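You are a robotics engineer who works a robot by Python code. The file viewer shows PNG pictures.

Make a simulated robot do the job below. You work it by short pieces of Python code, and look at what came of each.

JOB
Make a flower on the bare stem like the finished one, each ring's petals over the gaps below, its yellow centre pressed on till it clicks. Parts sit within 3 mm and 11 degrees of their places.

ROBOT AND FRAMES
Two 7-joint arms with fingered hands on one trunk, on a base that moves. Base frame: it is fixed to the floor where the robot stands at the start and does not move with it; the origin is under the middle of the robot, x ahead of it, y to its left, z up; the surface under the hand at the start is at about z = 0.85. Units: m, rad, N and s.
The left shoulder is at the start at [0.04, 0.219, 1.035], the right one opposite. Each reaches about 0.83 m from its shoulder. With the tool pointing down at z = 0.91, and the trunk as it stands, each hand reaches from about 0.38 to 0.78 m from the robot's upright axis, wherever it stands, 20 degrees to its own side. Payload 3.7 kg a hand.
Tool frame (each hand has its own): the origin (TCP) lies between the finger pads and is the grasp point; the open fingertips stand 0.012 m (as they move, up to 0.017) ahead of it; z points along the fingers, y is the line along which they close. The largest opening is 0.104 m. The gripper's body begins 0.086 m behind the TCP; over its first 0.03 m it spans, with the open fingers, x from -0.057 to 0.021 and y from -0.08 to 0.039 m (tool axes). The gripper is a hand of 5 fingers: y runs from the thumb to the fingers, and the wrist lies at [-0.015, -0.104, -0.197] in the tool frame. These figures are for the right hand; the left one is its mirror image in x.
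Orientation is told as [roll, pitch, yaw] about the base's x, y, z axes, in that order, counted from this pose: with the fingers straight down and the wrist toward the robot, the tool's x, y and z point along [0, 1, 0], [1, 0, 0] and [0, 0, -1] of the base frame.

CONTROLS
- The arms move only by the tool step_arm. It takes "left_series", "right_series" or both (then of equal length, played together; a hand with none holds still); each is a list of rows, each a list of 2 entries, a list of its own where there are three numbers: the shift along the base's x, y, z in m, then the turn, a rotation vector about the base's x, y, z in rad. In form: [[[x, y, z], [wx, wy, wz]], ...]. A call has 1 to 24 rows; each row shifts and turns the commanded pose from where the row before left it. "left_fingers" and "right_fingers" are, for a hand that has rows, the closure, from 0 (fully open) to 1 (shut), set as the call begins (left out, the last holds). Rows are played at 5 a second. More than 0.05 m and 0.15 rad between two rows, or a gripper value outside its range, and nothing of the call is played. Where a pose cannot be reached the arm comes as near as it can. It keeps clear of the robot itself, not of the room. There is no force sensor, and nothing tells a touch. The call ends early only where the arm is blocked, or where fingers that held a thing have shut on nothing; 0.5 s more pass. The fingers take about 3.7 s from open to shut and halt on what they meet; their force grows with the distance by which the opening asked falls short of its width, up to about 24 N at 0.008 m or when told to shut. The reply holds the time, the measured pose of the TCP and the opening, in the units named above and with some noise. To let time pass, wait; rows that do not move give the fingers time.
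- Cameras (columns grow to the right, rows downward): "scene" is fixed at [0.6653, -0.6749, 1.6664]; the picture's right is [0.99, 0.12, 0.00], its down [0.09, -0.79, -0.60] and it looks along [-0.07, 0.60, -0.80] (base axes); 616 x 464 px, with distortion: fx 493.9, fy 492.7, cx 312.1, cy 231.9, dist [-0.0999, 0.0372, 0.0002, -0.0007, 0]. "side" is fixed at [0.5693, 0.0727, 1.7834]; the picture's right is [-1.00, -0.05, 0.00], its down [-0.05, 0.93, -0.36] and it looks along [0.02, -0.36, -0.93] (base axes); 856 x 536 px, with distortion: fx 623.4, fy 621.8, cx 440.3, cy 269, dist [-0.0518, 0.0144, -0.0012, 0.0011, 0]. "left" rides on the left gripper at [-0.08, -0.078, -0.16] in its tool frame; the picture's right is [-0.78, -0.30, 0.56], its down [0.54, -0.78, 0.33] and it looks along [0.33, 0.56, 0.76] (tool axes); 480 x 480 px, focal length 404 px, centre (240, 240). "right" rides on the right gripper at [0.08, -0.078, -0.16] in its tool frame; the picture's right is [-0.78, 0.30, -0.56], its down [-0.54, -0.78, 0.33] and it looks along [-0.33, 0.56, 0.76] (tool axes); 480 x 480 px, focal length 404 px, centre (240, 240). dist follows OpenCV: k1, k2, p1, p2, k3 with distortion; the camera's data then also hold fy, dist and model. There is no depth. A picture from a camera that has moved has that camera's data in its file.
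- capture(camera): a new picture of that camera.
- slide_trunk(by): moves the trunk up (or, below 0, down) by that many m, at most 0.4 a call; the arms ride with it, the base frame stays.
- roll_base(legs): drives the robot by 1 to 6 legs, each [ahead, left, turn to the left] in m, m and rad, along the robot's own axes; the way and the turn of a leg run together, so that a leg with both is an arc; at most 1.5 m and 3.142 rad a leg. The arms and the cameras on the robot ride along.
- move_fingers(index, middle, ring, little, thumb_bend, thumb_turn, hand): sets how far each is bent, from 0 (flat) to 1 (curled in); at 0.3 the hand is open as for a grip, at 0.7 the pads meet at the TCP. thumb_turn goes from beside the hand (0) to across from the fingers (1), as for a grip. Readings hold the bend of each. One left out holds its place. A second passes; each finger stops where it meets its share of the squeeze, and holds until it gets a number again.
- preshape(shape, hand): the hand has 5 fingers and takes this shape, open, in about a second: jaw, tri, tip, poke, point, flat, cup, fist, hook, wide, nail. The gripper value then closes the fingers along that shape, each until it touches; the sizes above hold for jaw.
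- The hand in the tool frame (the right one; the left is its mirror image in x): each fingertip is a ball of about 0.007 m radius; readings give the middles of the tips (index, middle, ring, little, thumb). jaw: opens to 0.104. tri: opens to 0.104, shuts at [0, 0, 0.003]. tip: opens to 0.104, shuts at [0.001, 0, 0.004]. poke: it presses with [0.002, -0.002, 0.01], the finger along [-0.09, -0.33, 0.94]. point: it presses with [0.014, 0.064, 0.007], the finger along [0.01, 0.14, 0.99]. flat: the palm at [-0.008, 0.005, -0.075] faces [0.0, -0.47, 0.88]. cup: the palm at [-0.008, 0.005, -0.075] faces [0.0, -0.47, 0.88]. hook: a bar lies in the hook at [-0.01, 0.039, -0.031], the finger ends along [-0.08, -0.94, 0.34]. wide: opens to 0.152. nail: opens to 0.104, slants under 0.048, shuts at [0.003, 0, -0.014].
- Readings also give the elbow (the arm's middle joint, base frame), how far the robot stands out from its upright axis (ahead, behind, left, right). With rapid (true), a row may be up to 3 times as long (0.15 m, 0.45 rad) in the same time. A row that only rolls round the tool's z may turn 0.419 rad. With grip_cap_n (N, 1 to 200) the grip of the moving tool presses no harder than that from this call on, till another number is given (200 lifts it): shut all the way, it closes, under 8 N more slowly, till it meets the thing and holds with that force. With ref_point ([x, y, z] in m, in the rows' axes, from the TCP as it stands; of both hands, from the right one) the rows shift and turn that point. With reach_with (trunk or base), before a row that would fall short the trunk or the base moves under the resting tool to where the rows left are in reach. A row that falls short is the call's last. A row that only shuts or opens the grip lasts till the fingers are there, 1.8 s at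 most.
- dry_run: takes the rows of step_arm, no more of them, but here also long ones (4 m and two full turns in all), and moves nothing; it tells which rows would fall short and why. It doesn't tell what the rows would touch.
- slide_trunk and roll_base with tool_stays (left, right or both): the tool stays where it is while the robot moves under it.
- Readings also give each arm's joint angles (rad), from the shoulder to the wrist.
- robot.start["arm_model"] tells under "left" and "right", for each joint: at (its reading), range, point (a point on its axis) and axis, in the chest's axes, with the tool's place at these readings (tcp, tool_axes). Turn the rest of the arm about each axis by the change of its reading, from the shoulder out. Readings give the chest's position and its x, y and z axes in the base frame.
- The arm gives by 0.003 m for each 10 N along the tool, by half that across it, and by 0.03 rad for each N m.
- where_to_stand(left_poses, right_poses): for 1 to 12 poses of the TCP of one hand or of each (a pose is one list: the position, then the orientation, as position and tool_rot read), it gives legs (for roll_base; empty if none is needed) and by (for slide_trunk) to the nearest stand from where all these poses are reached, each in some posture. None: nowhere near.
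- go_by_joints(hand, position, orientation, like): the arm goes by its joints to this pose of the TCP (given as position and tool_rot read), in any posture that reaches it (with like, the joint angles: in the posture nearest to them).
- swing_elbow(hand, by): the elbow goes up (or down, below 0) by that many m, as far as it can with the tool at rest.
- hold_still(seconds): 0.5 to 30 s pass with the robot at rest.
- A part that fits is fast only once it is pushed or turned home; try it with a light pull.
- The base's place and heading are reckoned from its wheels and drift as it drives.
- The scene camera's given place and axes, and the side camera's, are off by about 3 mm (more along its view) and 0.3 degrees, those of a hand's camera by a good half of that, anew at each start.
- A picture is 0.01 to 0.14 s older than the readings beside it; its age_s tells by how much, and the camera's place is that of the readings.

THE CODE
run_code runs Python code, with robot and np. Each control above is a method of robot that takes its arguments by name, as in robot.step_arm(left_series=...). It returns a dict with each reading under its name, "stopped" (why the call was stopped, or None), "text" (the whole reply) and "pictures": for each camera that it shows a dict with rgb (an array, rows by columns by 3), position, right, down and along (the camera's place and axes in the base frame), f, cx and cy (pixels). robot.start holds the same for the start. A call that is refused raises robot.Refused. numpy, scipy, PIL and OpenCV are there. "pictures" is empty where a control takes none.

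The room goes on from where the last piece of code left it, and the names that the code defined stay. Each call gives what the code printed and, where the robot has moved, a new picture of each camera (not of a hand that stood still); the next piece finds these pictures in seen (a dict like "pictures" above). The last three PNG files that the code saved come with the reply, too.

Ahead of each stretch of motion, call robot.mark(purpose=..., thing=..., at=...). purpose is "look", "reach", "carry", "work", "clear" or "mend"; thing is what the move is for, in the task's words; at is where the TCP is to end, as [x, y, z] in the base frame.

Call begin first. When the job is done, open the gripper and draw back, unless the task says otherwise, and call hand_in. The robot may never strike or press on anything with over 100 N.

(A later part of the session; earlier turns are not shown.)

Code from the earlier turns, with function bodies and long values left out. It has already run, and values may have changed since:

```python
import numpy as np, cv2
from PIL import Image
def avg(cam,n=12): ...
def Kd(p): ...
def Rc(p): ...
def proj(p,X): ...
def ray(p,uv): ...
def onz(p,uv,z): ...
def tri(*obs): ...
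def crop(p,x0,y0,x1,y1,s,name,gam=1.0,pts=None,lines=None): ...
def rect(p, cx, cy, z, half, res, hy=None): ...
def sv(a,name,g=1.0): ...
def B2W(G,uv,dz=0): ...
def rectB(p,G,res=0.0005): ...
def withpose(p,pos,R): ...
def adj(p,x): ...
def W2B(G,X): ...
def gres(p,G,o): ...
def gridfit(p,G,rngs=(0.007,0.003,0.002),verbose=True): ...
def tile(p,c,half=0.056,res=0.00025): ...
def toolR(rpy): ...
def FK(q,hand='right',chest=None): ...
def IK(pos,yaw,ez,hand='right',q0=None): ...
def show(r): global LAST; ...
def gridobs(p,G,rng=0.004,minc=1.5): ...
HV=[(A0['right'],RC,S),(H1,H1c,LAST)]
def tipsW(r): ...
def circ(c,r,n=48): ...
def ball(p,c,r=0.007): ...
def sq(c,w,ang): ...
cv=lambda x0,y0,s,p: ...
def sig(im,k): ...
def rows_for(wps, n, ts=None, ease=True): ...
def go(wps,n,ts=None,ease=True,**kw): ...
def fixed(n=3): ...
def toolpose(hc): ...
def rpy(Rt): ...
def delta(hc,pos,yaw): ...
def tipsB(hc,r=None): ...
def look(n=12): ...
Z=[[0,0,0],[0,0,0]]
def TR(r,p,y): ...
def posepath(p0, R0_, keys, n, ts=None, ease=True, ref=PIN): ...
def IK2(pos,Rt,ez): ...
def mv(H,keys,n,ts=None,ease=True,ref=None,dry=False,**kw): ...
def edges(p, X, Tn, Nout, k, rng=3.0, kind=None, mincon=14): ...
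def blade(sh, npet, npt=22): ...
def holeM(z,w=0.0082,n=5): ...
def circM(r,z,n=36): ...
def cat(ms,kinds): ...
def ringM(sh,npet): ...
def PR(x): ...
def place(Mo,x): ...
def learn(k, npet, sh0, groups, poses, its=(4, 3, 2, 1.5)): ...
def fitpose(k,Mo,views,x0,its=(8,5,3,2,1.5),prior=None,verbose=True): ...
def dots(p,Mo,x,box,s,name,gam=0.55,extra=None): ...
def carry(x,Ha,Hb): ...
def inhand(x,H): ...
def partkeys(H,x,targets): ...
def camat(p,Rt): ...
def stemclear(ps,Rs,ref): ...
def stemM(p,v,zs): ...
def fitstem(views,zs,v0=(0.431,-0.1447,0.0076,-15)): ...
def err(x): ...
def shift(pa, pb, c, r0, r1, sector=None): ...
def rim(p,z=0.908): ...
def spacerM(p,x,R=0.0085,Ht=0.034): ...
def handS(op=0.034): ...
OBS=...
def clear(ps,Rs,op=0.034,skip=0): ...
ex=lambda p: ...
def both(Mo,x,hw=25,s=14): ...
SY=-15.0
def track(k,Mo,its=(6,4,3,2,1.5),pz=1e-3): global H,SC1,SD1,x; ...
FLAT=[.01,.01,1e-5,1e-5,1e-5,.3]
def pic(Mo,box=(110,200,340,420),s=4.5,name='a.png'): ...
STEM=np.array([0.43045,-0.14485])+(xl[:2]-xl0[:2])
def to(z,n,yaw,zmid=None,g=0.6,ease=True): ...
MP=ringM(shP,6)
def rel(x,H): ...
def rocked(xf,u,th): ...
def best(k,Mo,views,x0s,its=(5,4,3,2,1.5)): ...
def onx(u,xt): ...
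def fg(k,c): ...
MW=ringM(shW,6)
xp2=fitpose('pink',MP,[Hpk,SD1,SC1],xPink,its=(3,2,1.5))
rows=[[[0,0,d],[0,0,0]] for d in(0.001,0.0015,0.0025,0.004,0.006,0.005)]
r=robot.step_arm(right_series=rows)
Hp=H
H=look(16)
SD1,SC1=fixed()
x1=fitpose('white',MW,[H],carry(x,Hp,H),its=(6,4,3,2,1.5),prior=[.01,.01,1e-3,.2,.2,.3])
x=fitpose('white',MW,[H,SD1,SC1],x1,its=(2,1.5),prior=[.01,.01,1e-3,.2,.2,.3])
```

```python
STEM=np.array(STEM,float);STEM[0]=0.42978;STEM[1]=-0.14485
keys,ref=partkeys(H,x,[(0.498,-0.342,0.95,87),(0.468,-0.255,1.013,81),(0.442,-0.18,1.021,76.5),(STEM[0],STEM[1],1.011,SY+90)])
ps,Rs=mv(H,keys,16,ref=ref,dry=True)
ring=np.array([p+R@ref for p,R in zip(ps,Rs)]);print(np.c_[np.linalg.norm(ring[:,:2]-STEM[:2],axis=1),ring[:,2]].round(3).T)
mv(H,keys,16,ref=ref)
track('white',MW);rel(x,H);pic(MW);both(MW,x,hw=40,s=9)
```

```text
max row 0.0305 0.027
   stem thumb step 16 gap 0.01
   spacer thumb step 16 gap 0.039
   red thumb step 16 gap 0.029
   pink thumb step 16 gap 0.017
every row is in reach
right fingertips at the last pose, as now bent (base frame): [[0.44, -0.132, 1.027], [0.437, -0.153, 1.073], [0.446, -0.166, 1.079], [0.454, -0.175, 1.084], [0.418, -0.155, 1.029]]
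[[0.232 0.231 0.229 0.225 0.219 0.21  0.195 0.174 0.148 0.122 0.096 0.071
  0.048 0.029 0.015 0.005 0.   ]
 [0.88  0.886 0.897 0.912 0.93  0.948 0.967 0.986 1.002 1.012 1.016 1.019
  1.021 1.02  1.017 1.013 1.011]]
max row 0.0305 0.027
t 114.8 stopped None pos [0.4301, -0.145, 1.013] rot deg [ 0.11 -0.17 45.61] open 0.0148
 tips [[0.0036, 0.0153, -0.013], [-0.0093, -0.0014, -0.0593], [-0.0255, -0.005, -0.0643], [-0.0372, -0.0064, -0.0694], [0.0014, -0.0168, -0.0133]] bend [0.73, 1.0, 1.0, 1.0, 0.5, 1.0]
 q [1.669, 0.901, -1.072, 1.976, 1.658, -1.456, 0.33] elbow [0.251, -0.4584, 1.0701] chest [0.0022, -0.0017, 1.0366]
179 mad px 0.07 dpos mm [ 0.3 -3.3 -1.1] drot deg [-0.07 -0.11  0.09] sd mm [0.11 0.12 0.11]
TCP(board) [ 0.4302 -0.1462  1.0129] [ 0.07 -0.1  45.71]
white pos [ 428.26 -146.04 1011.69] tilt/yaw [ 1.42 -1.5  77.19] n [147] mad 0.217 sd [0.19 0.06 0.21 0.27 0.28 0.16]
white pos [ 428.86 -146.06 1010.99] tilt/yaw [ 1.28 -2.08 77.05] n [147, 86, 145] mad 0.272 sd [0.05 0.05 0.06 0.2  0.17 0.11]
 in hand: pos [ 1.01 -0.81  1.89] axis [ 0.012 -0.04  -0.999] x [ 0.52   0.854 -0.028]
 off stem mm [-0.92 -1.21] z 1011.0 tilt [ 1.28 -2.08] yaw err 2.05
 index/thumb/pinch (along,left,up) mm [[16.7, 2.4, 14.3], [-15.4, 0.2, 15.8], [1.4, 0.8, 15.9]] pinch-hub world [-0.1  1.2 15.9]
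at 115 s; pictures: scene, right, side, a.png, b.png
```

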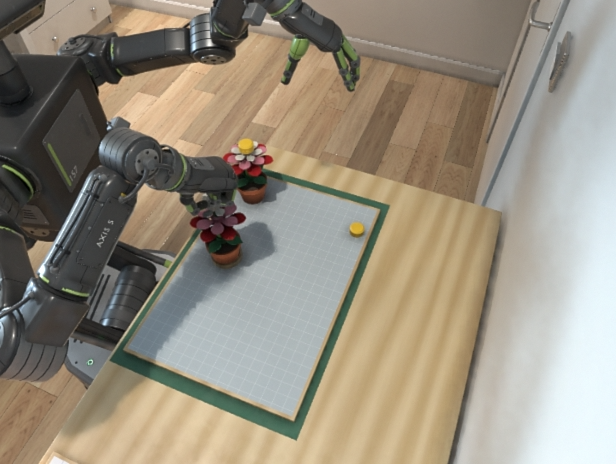

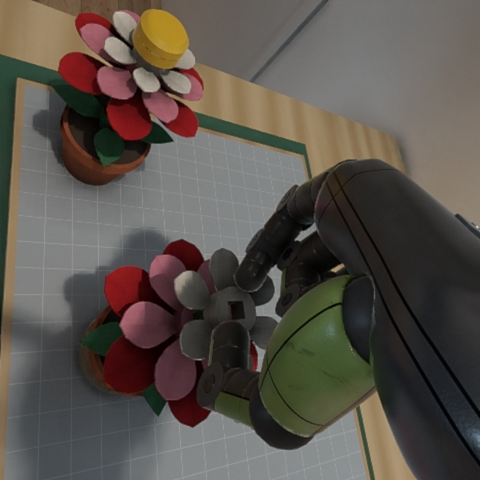

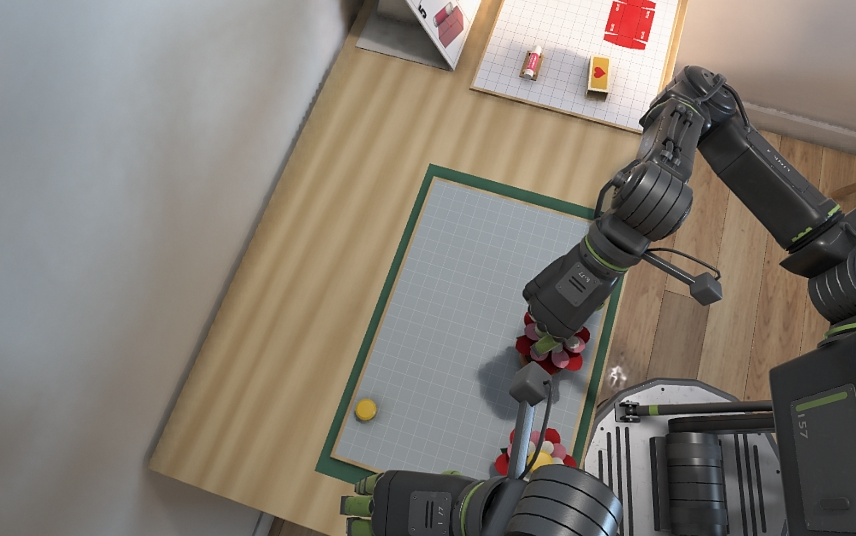

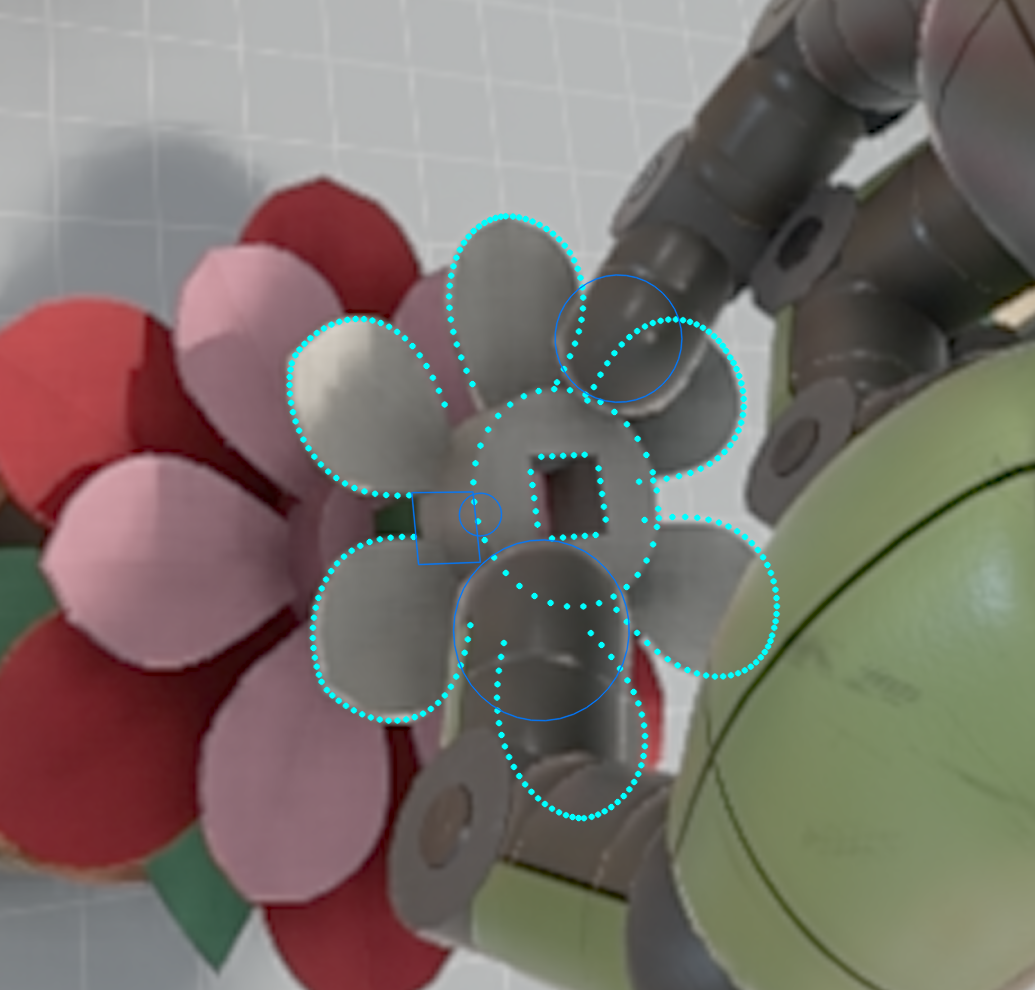

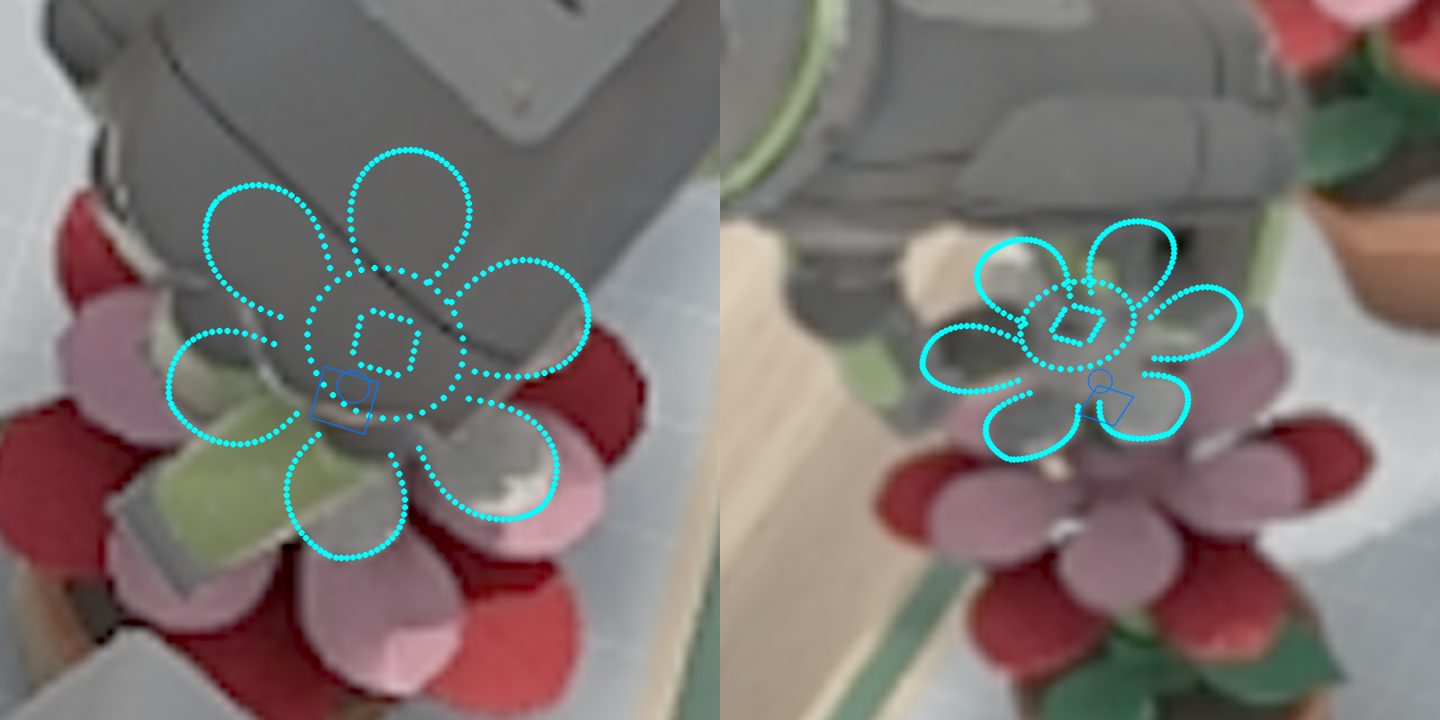

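```python
def pinkhere():
    return fitpose('pink',MP,[H],xp2,its=(3,2,1.5),prior=[.01,.01,1e-5,1e-4,1e-4,.3])
pinkhere()
xs=x.copy();x[:2]=STEM[:2]+(x[:2]-STEM[:2])*0.8
to(0.9995,6,SY+90,zmid=1.007,g=0.75);x=xs
track('white',MW);rel(x,H);pinkhere();pic(MW)
```

```text
pink pos [ 429.29 -144.91  975.96] tilt/yaw [7.000e-01 6.000e-02 1.651e+02] n [136] mad 0.339 sd [0.03 0.03 0.01 0.01 0.01 0.06]
max row 0.0031 0.02
t 116.5 stopped None pos [0.4338, -0.1443, 1.0024] rot deg [ 0.57  1.66 44.29] open 0.0148
 tips [[0.0036, 0.0153, -0.013], [-0.0093, -0.0014, -0.0593], [-0.0255, -0.005, -0.0643], [-0.0372, -0.0064, -0.0694], [0.0014, -0.0168, -0.0133]] bend [0.73, 1.0, 1.0, 1.0, 0.5, 1.0]
 q [1.658, 0.885, -1.093, 1.972, 1.635, -1.464, 0.358] elbow [0.2493, -0.454, 1.064] chest [0.0021, -0.0017, 1.0366]
181 mad px 0.062 dpos mm [-0.5 -2.7 -1.2] drot deg [-0.04 -0.17 -0.05] sd mm [0.1  0.11 0.11]
TCP(board) [ 0.4322 -0.1446  1.0005] [ 0.5   1.7  44.31]
white pos [ 429.87 -144.65  999.93] tilt/yaw [-0.79  0.57 75.51] n [150] mad 0.212 sd [0.16 0.06 0.21 0.3  0.22 0.11]
white pos [ 430.48 -144.6   999.05] tilt/yaw [-0.08  0.08 75.39] n [152, 98, 152] mad 0.352 sd [0.06 0.05 0.08 0.25 0.17 0.1 ]
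 in hand: pos [ 1.21 -1.19  1.54] axis [ 0.009 -0.028 -1.   ] x [ 0.516  0.856 -0.019]
 off stem mm [0.7  0.25] z 999.1 tilt [-0.08  0.08] yaw err 0.39
 index/thumb/pinch (along,left,up) mm [[16.9, 2.3, 14.1], [-15.2, 0.1, 15.3], [1.6, 0.7, 15.5]] pinch-hub world [ 0.7  1.6 15.5]
pink pos [ 429.18 -145.06  975.96] tilt/yaw [7.0000e-01 6.0000e-02 1.6494e+02] n [119] mad 0.375 sd [0.03 0.05 0.01 0.01 0.01 0.08]
at 116 s; pictures: scene, right, side, a.png
```

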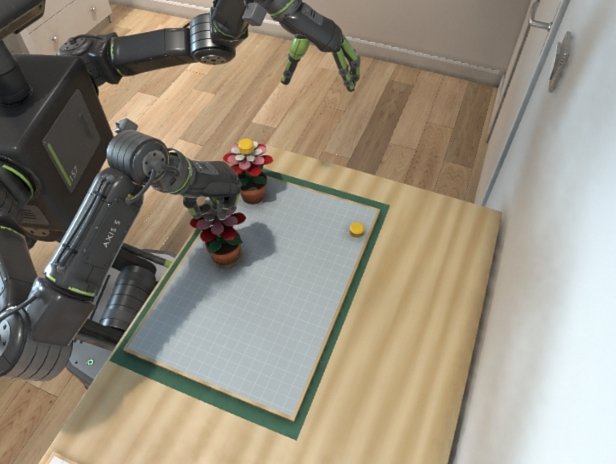

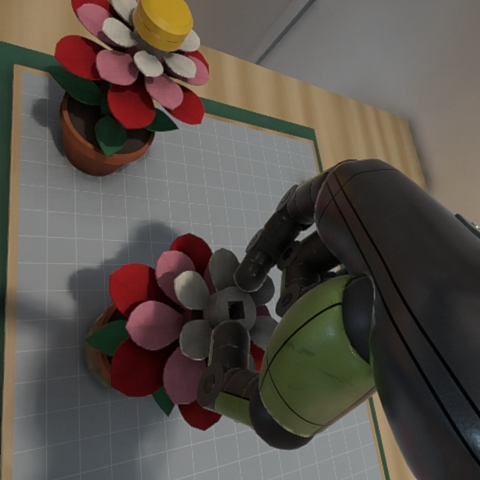

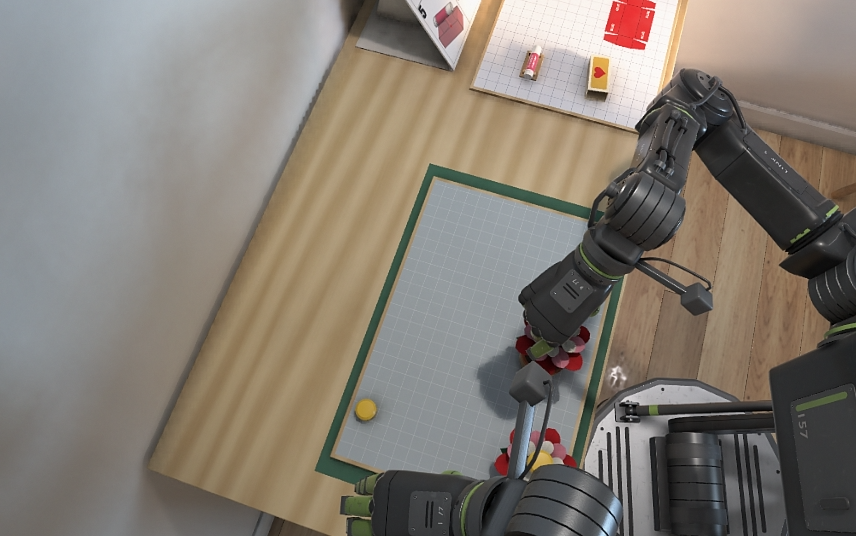

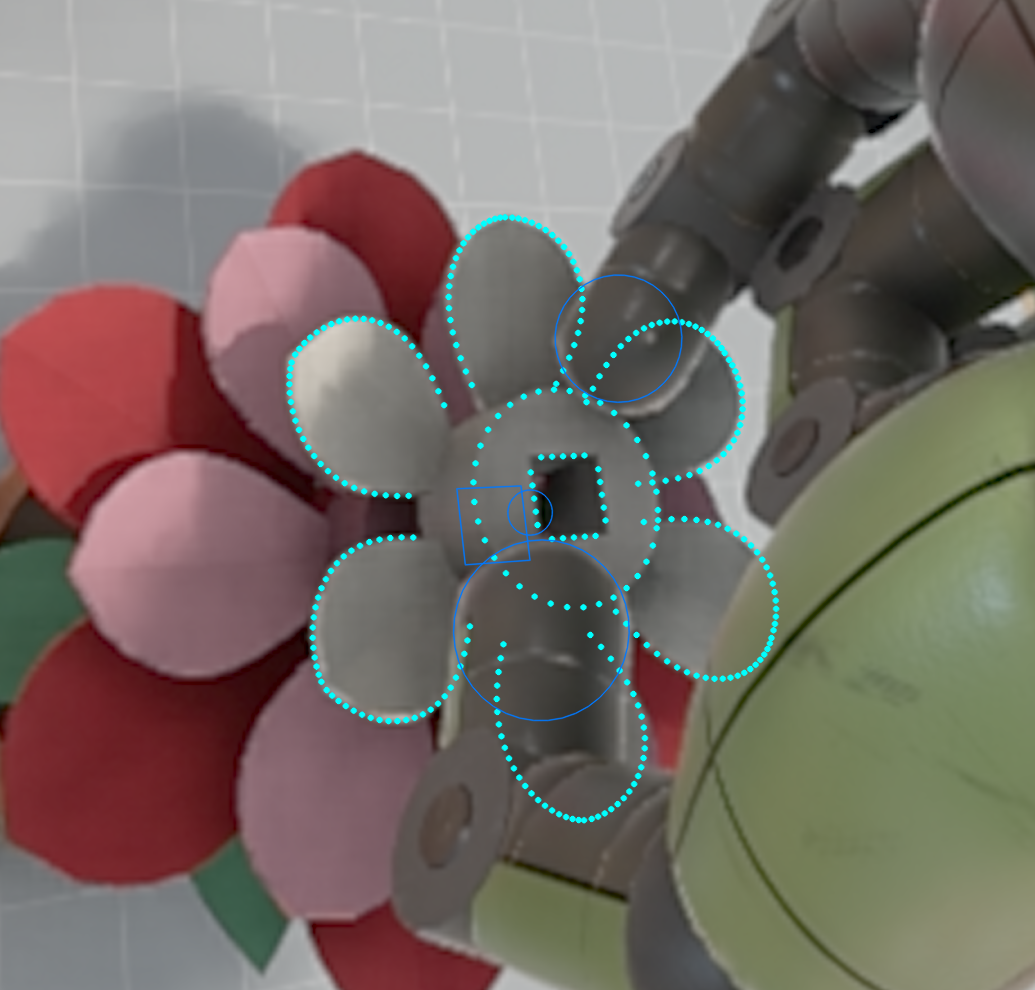

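```python
go([[-0.0006,-0.00025,-0.0012,0,0,0],[-0.0007,-0.0003,-0.0052,0,0,0]],4,ease=False)
track('white',MW);rel(x,H);pinkhere();pic(MW)
```

```text
t 117.6 stopped None pos [0.432, -0.1443, 0.9976] rot deg [ 0.57  1.66 44.29] open 0.0148
 tips [[0.0036, 0.0153, -0.013], [-0.0093, -0.0014, -0.0593], [-0.0255, -0.005, -0.0643], [-0.0372, -0.0064, -0.0694], [0.0014, -0.0168, -0.0133]] bend [0.73, 1.0, 1.0, 1.0, 0.5, 1.0]
 q [1.648, 0.892, -1.094, 1.983, 1.63, -1.457, 0.36] elbow [0.2534, -0.4544, 1.0628] chest [0.0021, -0.0018, 1.0365]
181 mad px 0.059 dpos mm [ 0.9 -3.1 -0.8] drot deg [-0.03 -0.12 -0.01] sd mm [0.09 0.11 0.1 ]
TCP(board) [ 0.4313 -0.1447  0.9965] [ 0.49  1.71 44.32]
white pos [ 428.87 -144.8   996.03] tilt/yaw [-0.83  0.28 75.62] n [163] mad 0.194 sd [0.13 0.04 0.18 0.2  0.17 0.09]
white pos [ 429.76 -144.49  994.33] tilt/yaw [ 0.44  0.15 76.02] n [162, 102, 139] mad 0.314 sd [0.05 0.05 0.08 0.24 0.15 0.08]
 in hand: pos [ 1.22 -0.83  2.25] axis [ 0.001 -0.033 -0.999] x [ 0.526  0.85  -0.028]
 off stem mm [-0.02  0.36] z 994.3 tilt [0.44 0.15] yaw err 1.02
 index/thumb/pinch (along,left,up) mm [[16.6, 2.4, 14.7], [-15.4, 0.2, 16.1], [1.4, 0.8, 16.2]] pinch-hub world [ 0.5  1.4 16.2]
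pink pos [ 429.24 -145.01  975.96] tilt/yaw [7.0000e-01 6.0000e-02 1.6477e+02] n [124] mad 0.293 sd [0.03 0.04 0.01 0.01 0.01 0.08]
at 118 s; pictures: scene, right, side, a.png
```

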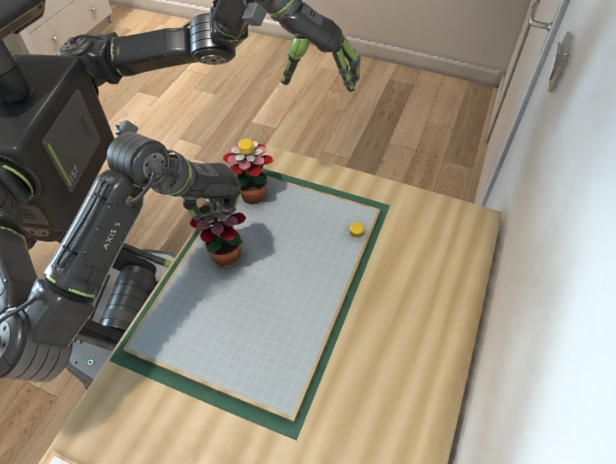

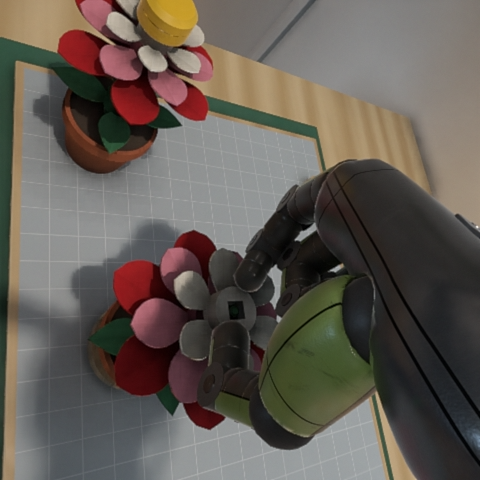

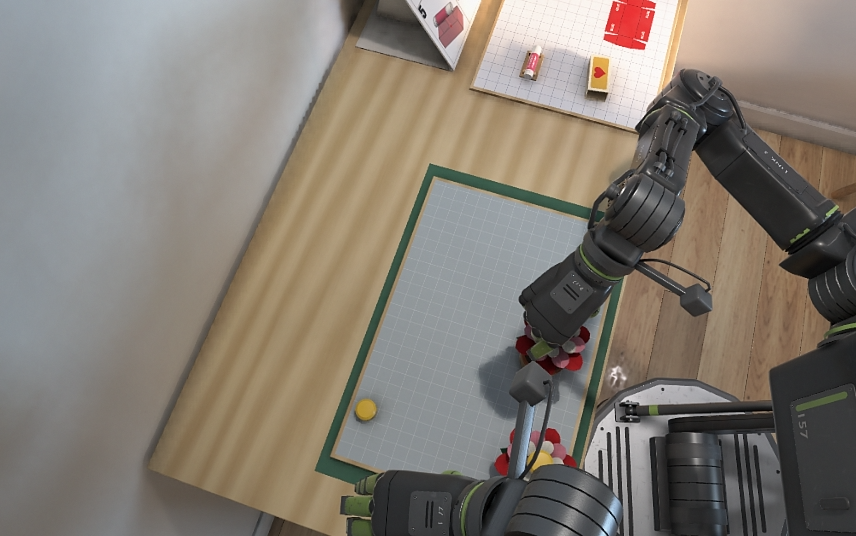

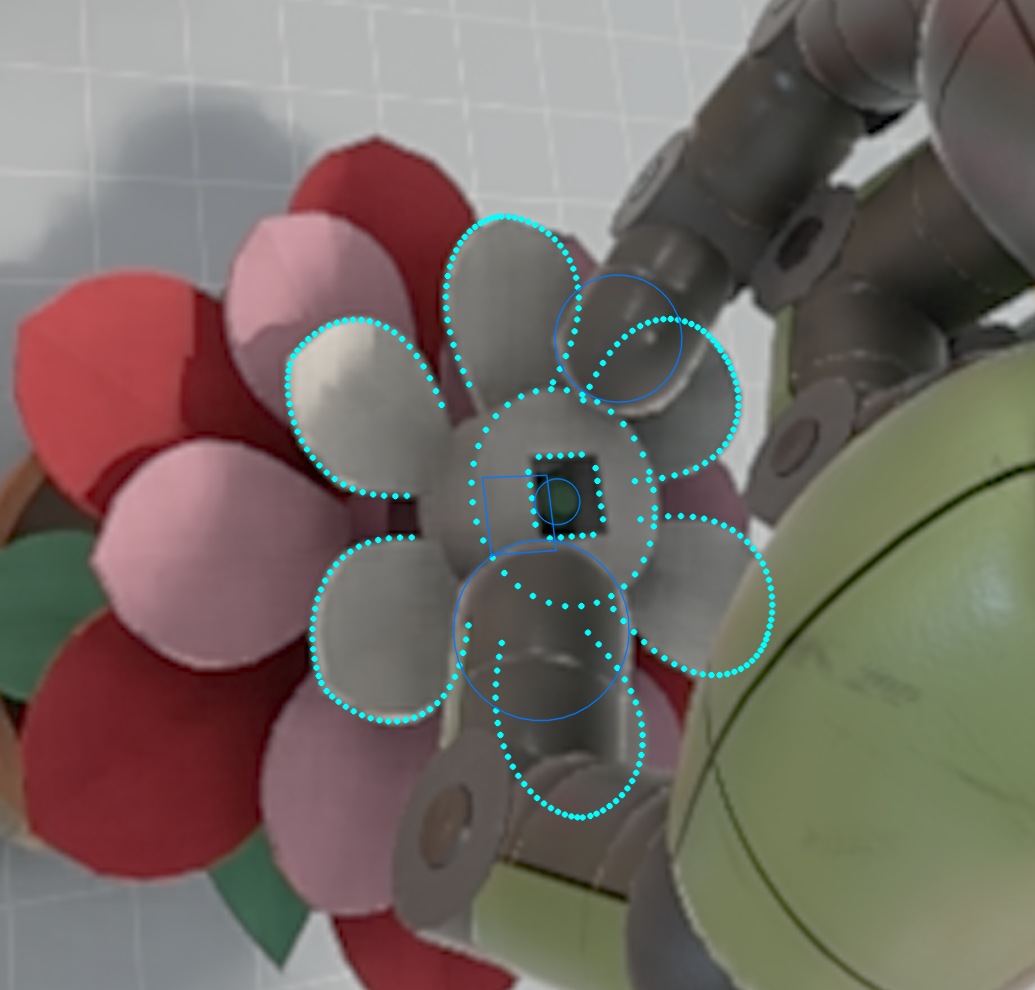

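```python
go([[0,-0.0001,-0.0066,0,0,0]],4)
track('white',MW);rel(x,H);pinkhere();pic(MW)
```

```text
t 118.7 stopped None pos [0.4328, -0.1444, 0.9914] rot deg [ 0.57  1.66 44.29] open 0.0148
 tips [[0.0036, 0.0153, -0.013], [-0.0093, -0.0014, -0.0593], [-0.0255, -0.005, -0.0643], [-0.0372, -0.0064, -0.0694], [0.0014, -0.0168, -0.0133]] bend [0.73, 1.0, 1.0, 1.0, 0.5, 1.0]
 q [1.63, 0.899, -1.1, 1.995, 1.618, -1.443, 0.36] elbow [0.2522, -0.4561, 1.0602] chest [0.002, -0.0017, 1.0365]
184 mad px 0.05 dpos mm [-0.4 -2.7 -1.6] drot deg [-0.08 -0.12  0.06] sd mm [0.09 0.1  0.1 ]
TCP(board) [ 0.4318 -0.1448  0.9886] [ 0.52  1.71 44.34]
white pos [ 429.49 -144.81  987.97] tilt/yaw [-0.43  0.43 75.69] n [163] mad 0.215 sd [0.13 0.03 0.18 0.18 0.16 0.07]
white pos [ 430.18 -144.67  986.94] tilt/yaw [ 1.700e-01 -4.000e-02  7.582e+01] n [163, 100, 150] mad 0.253 sd [0.04 0.04 0.07 0.19 0.13 0.08]
 in hand: pos [ 1.26 -1.02  1.73] axis [ 0.007 -0.033 -0.999] x [ 0.522  0.852 -0.024]
 off stem mm [0.4  0.18] z 986.9 tilt [ 0.17 -0.04] yaw err 0.82
 index/thumb/pinch (along,left,up) mm [[16.8, 2.2, 14.2], [-15.3, 0.0, 15.5], [1.5, 0.6, 15.7]] pinch-hub world [ 0.6  1.5 15.7]
pink pos [ 429.03 -144.98  975.96] tilt/yaw [7.0000e-01 6.0000e-02 1.6519e+02] n [112] mad 0.244 sd [0.02 0.03 0.01 0.01 0.01 0.06]
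at 119 s; pictures: scene, right, side, a.png
```

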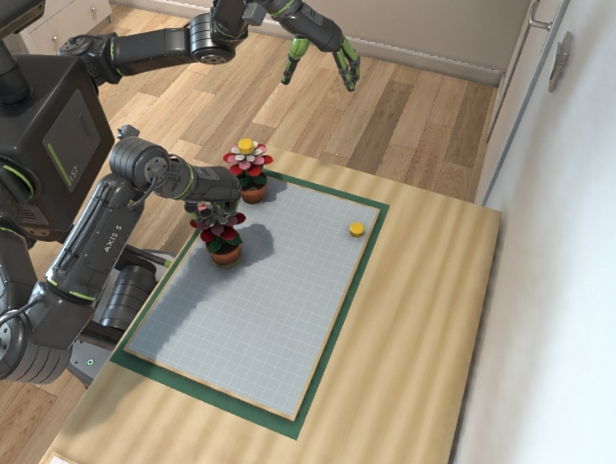

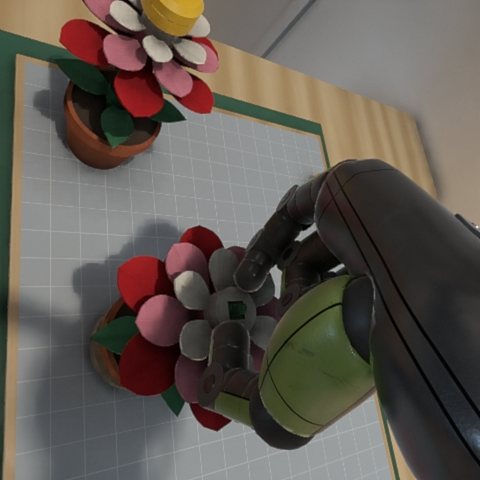

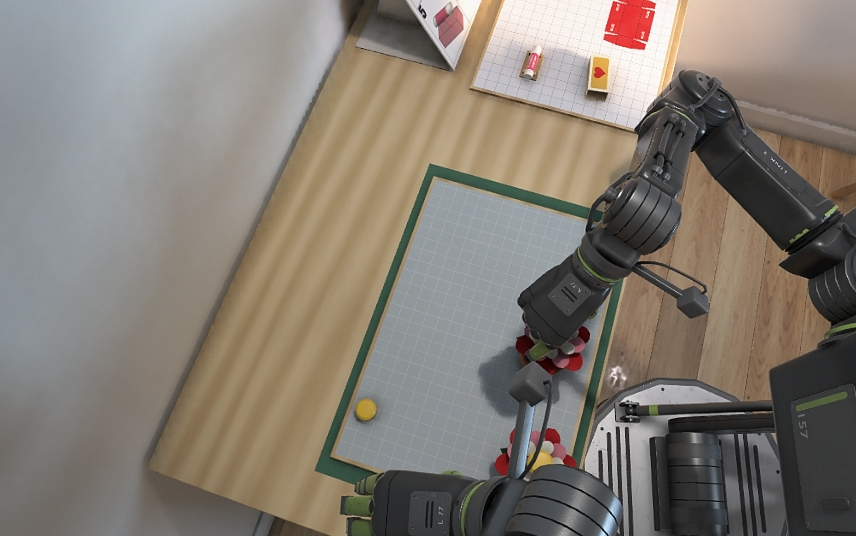

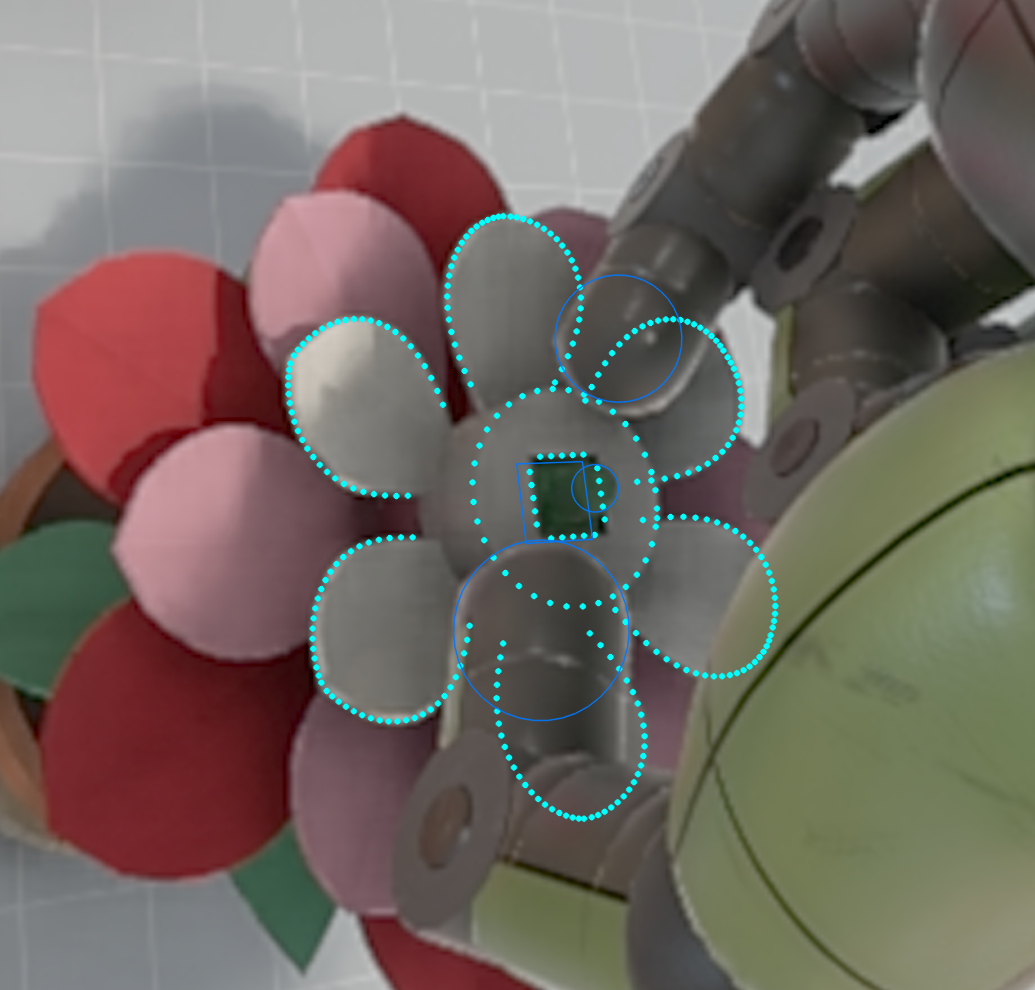

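```python
robot.mark(purpose='clear',thing='white petal ring',at=[0.433,-0.144,1.025])
r=robot.step_arm(right_series=[Z],right_fingers=0.75);show(r)
go([[0.002,0,0.034,0,0,0]],5)
H=look(24);SD1,SC1=fixed(6);Hw=H
x=fitpose('white',MW,[H,SD1,SC1],x,its=(4,3,2,1.5));err(x);xWs=x.copy();pinkhere()
u=proj(H,np.r_[STEM[:2],1.0])[0].round().astype(int)
a=crop(H,u[0]-30,u[1]-30,u[0]+30,u[1]+30,12,None,0.5);b=crop(H,u[0]-30,u[1]-30,u[0]+30,u[1]+30,12,None,0.5,lines=ex(H))
Image.fromarray(np.hstack([a,b])).save('a.png');both(MW,x,hw=40,s=9)
```

```text
t 120.0 stopped None pos [0.433, -0.1446, 0.9915] rot deg [ 0.57  1.66 44.29] open 0.0266
 tips [[0.0016, 0.02, -0.0137], [-0.009, -0.0047, -0.0479], [-0.0249, -0.0081, -0.0579], [-0.0354, -0.0097, -0.0634], [0.0017, -0.0219, -0.0154]] bend [0.71, 0.94, 0.97, 0.98, 0.5, 1.0]
 q [1.63, 0.899, -1.098, 1.995, 1.616, -1.443, 0.358] elbow [0.2522, -0.4561, 1.0602] chest [0.0021, -0.0017, 1.0366]
t 121.5 stopped None pos [0.435, -0.1438, 1.0255] rot deg [ 0.57  1.66 44.29] open 0.0266
 tips [[0.0016, 0.02, -0.0137], [-0.0094, -0.0033, -0.0468], [-0.0251, -0.0068, -0.0552], [-0.0364, -0.008, -0.0617], [0.0017, -0.0219, -0.0154]] bend [0.71, 0.93, 0.95, 0.96, 0.5, 1.0]
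 q [1.721, 0.864, -1.094, 1.92, 1.681, -1.499, 0.346] elbow [0.2523, -0.4468, 1.0774] chest [0.0018, -0.0011, 1.0346]
199 mad px 0.064 dpos mm [ 0.1 -2.6 -0.9] drot deg [-0.16 -0.17  0.  ] sd mm [0.12 0.14 0.12]
TCP(board) [ 0.4333 -0.1454  1.0235] [ 0.51  1.7  44.35]
white pos [ 430.17 -145.01  986.54] tilt/yaw [ 0.16 -0.67 76.23] n [262, 117, 241] mad 0.142 sd [0.03 0.02 0.05 0.13 0.09 0.04]
 off stem mm [ 0.39 -0.16] z 986.5 tilt [ 0.16 -0.67] yaw err 1.23
pink pos [ 429.13 -145.04  975.96] tilt/yaw [7.0000e-01 6.0000e-02 1.6515e+02] n [141] mad 0.319 sd [0.04 0.03 0.01 0.01 0.01 0.07]
at 122 s; pictures: scene, right, side, a.png, b.png
```

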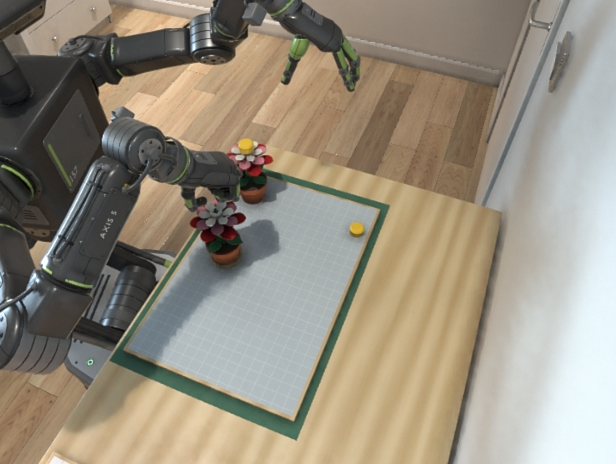

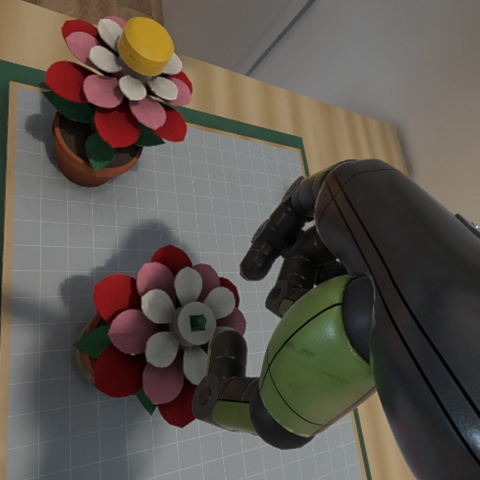

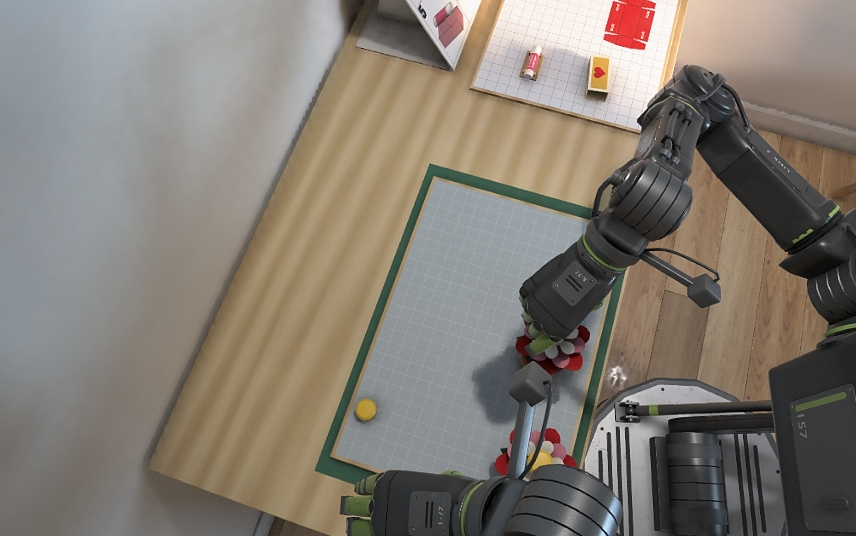

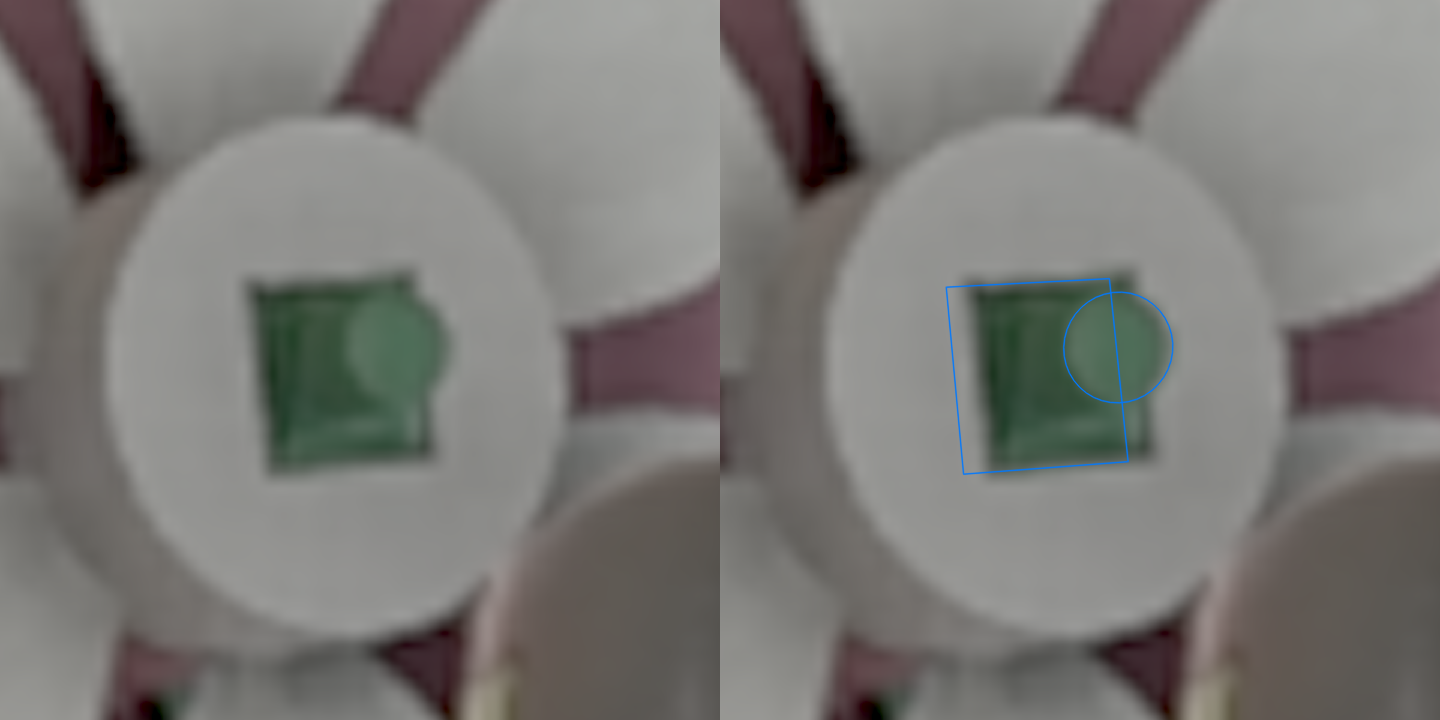

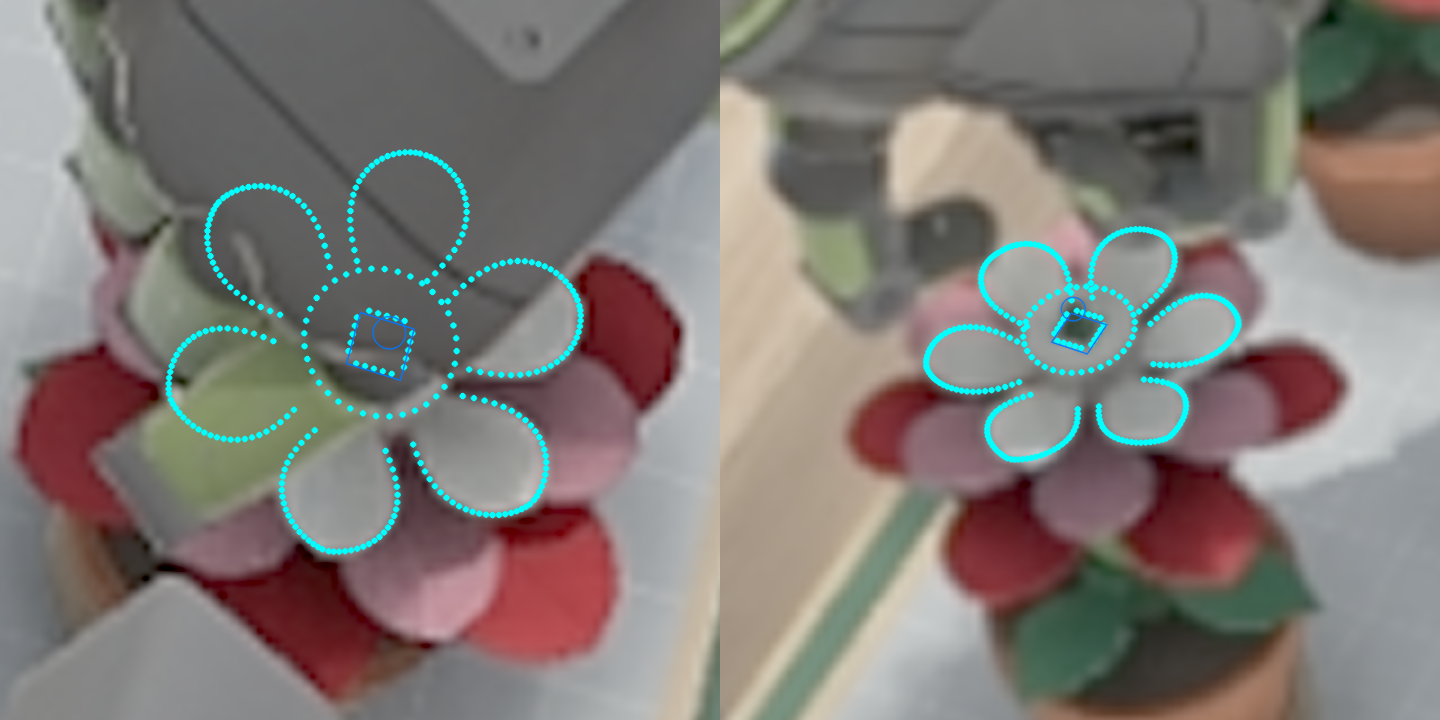

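```python
OBS['white']=(np.array(STEM[:2]),0.031,0.986,0.998)
C0=np.array([0.6831,-0.0546,0.866]);CM=np.array([0.4526,0.0161,1.006])
def vis(P_):
    o=[]
    for i,(h,hc,_) in enumerate(HV):
        u=proj(hc,P_)[0];d=(P_-hc['position'])@hc['along'];m=0.02*404/max(d,1e-3)
        if d>0 and m<u[0]<480-m and m<u[1]<480-m and fg('yellow',np.asarray(hc['rgb'],float)[int(u[1]),int(u[0])]): o.append((i,round(float(d),3)))
    return o
vc=vis(C0);vm=vis(CM);print(vc,vm)
o=[]
for i,d in sorted(vc,key=lambda t:t[1])[:3]:
    p=HV[i][1];u=proj(p,C0)[0].round().astype(int);o.append(crop(p,u[0]-45,u[1]-45,u[0]+45,u[1]+45,6,None,0.8))
o2=[]
for i,d in [vm[-1],vm[-2],vm[-4]]:
    p=HV[i][1];u=proj(p,CM)[0].round().astype(int);o2.append(crop(p,u[0]-45,u[1]-45,u[0]+45,u[1]+45,6,None,0.8))
Image.fromarray(np.vstack([np.hstack(o),np.hstack(o2)])).save('a.png')
```

```text
[(5, 0.237), (10, 0.48), (11, 0.47), (12, 0.463), (13, 0.459), (14, 0.433), (15, 0.401), (19, 0.493), (20, 0.493), (21, 0.484), (22, 0.479), (23, 0.432), (45, 0.428), (46, 0.426), (47, 0.432)] [(11, 0.248), (12, 0.241), (13, 0.239), (19, 0.255), (20, 0.256), (21, 0.249), (22, 0.243), (30, 0.291), (31, 0.283), (32, 0.279), (33, 0.272), (49, 0.26), (50, 0.25), (51, 0.249), (52, 0.245), (53, 0.245), (58, 0.238), (62, 0.239)]
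at 122 s; pictures: a.png
```

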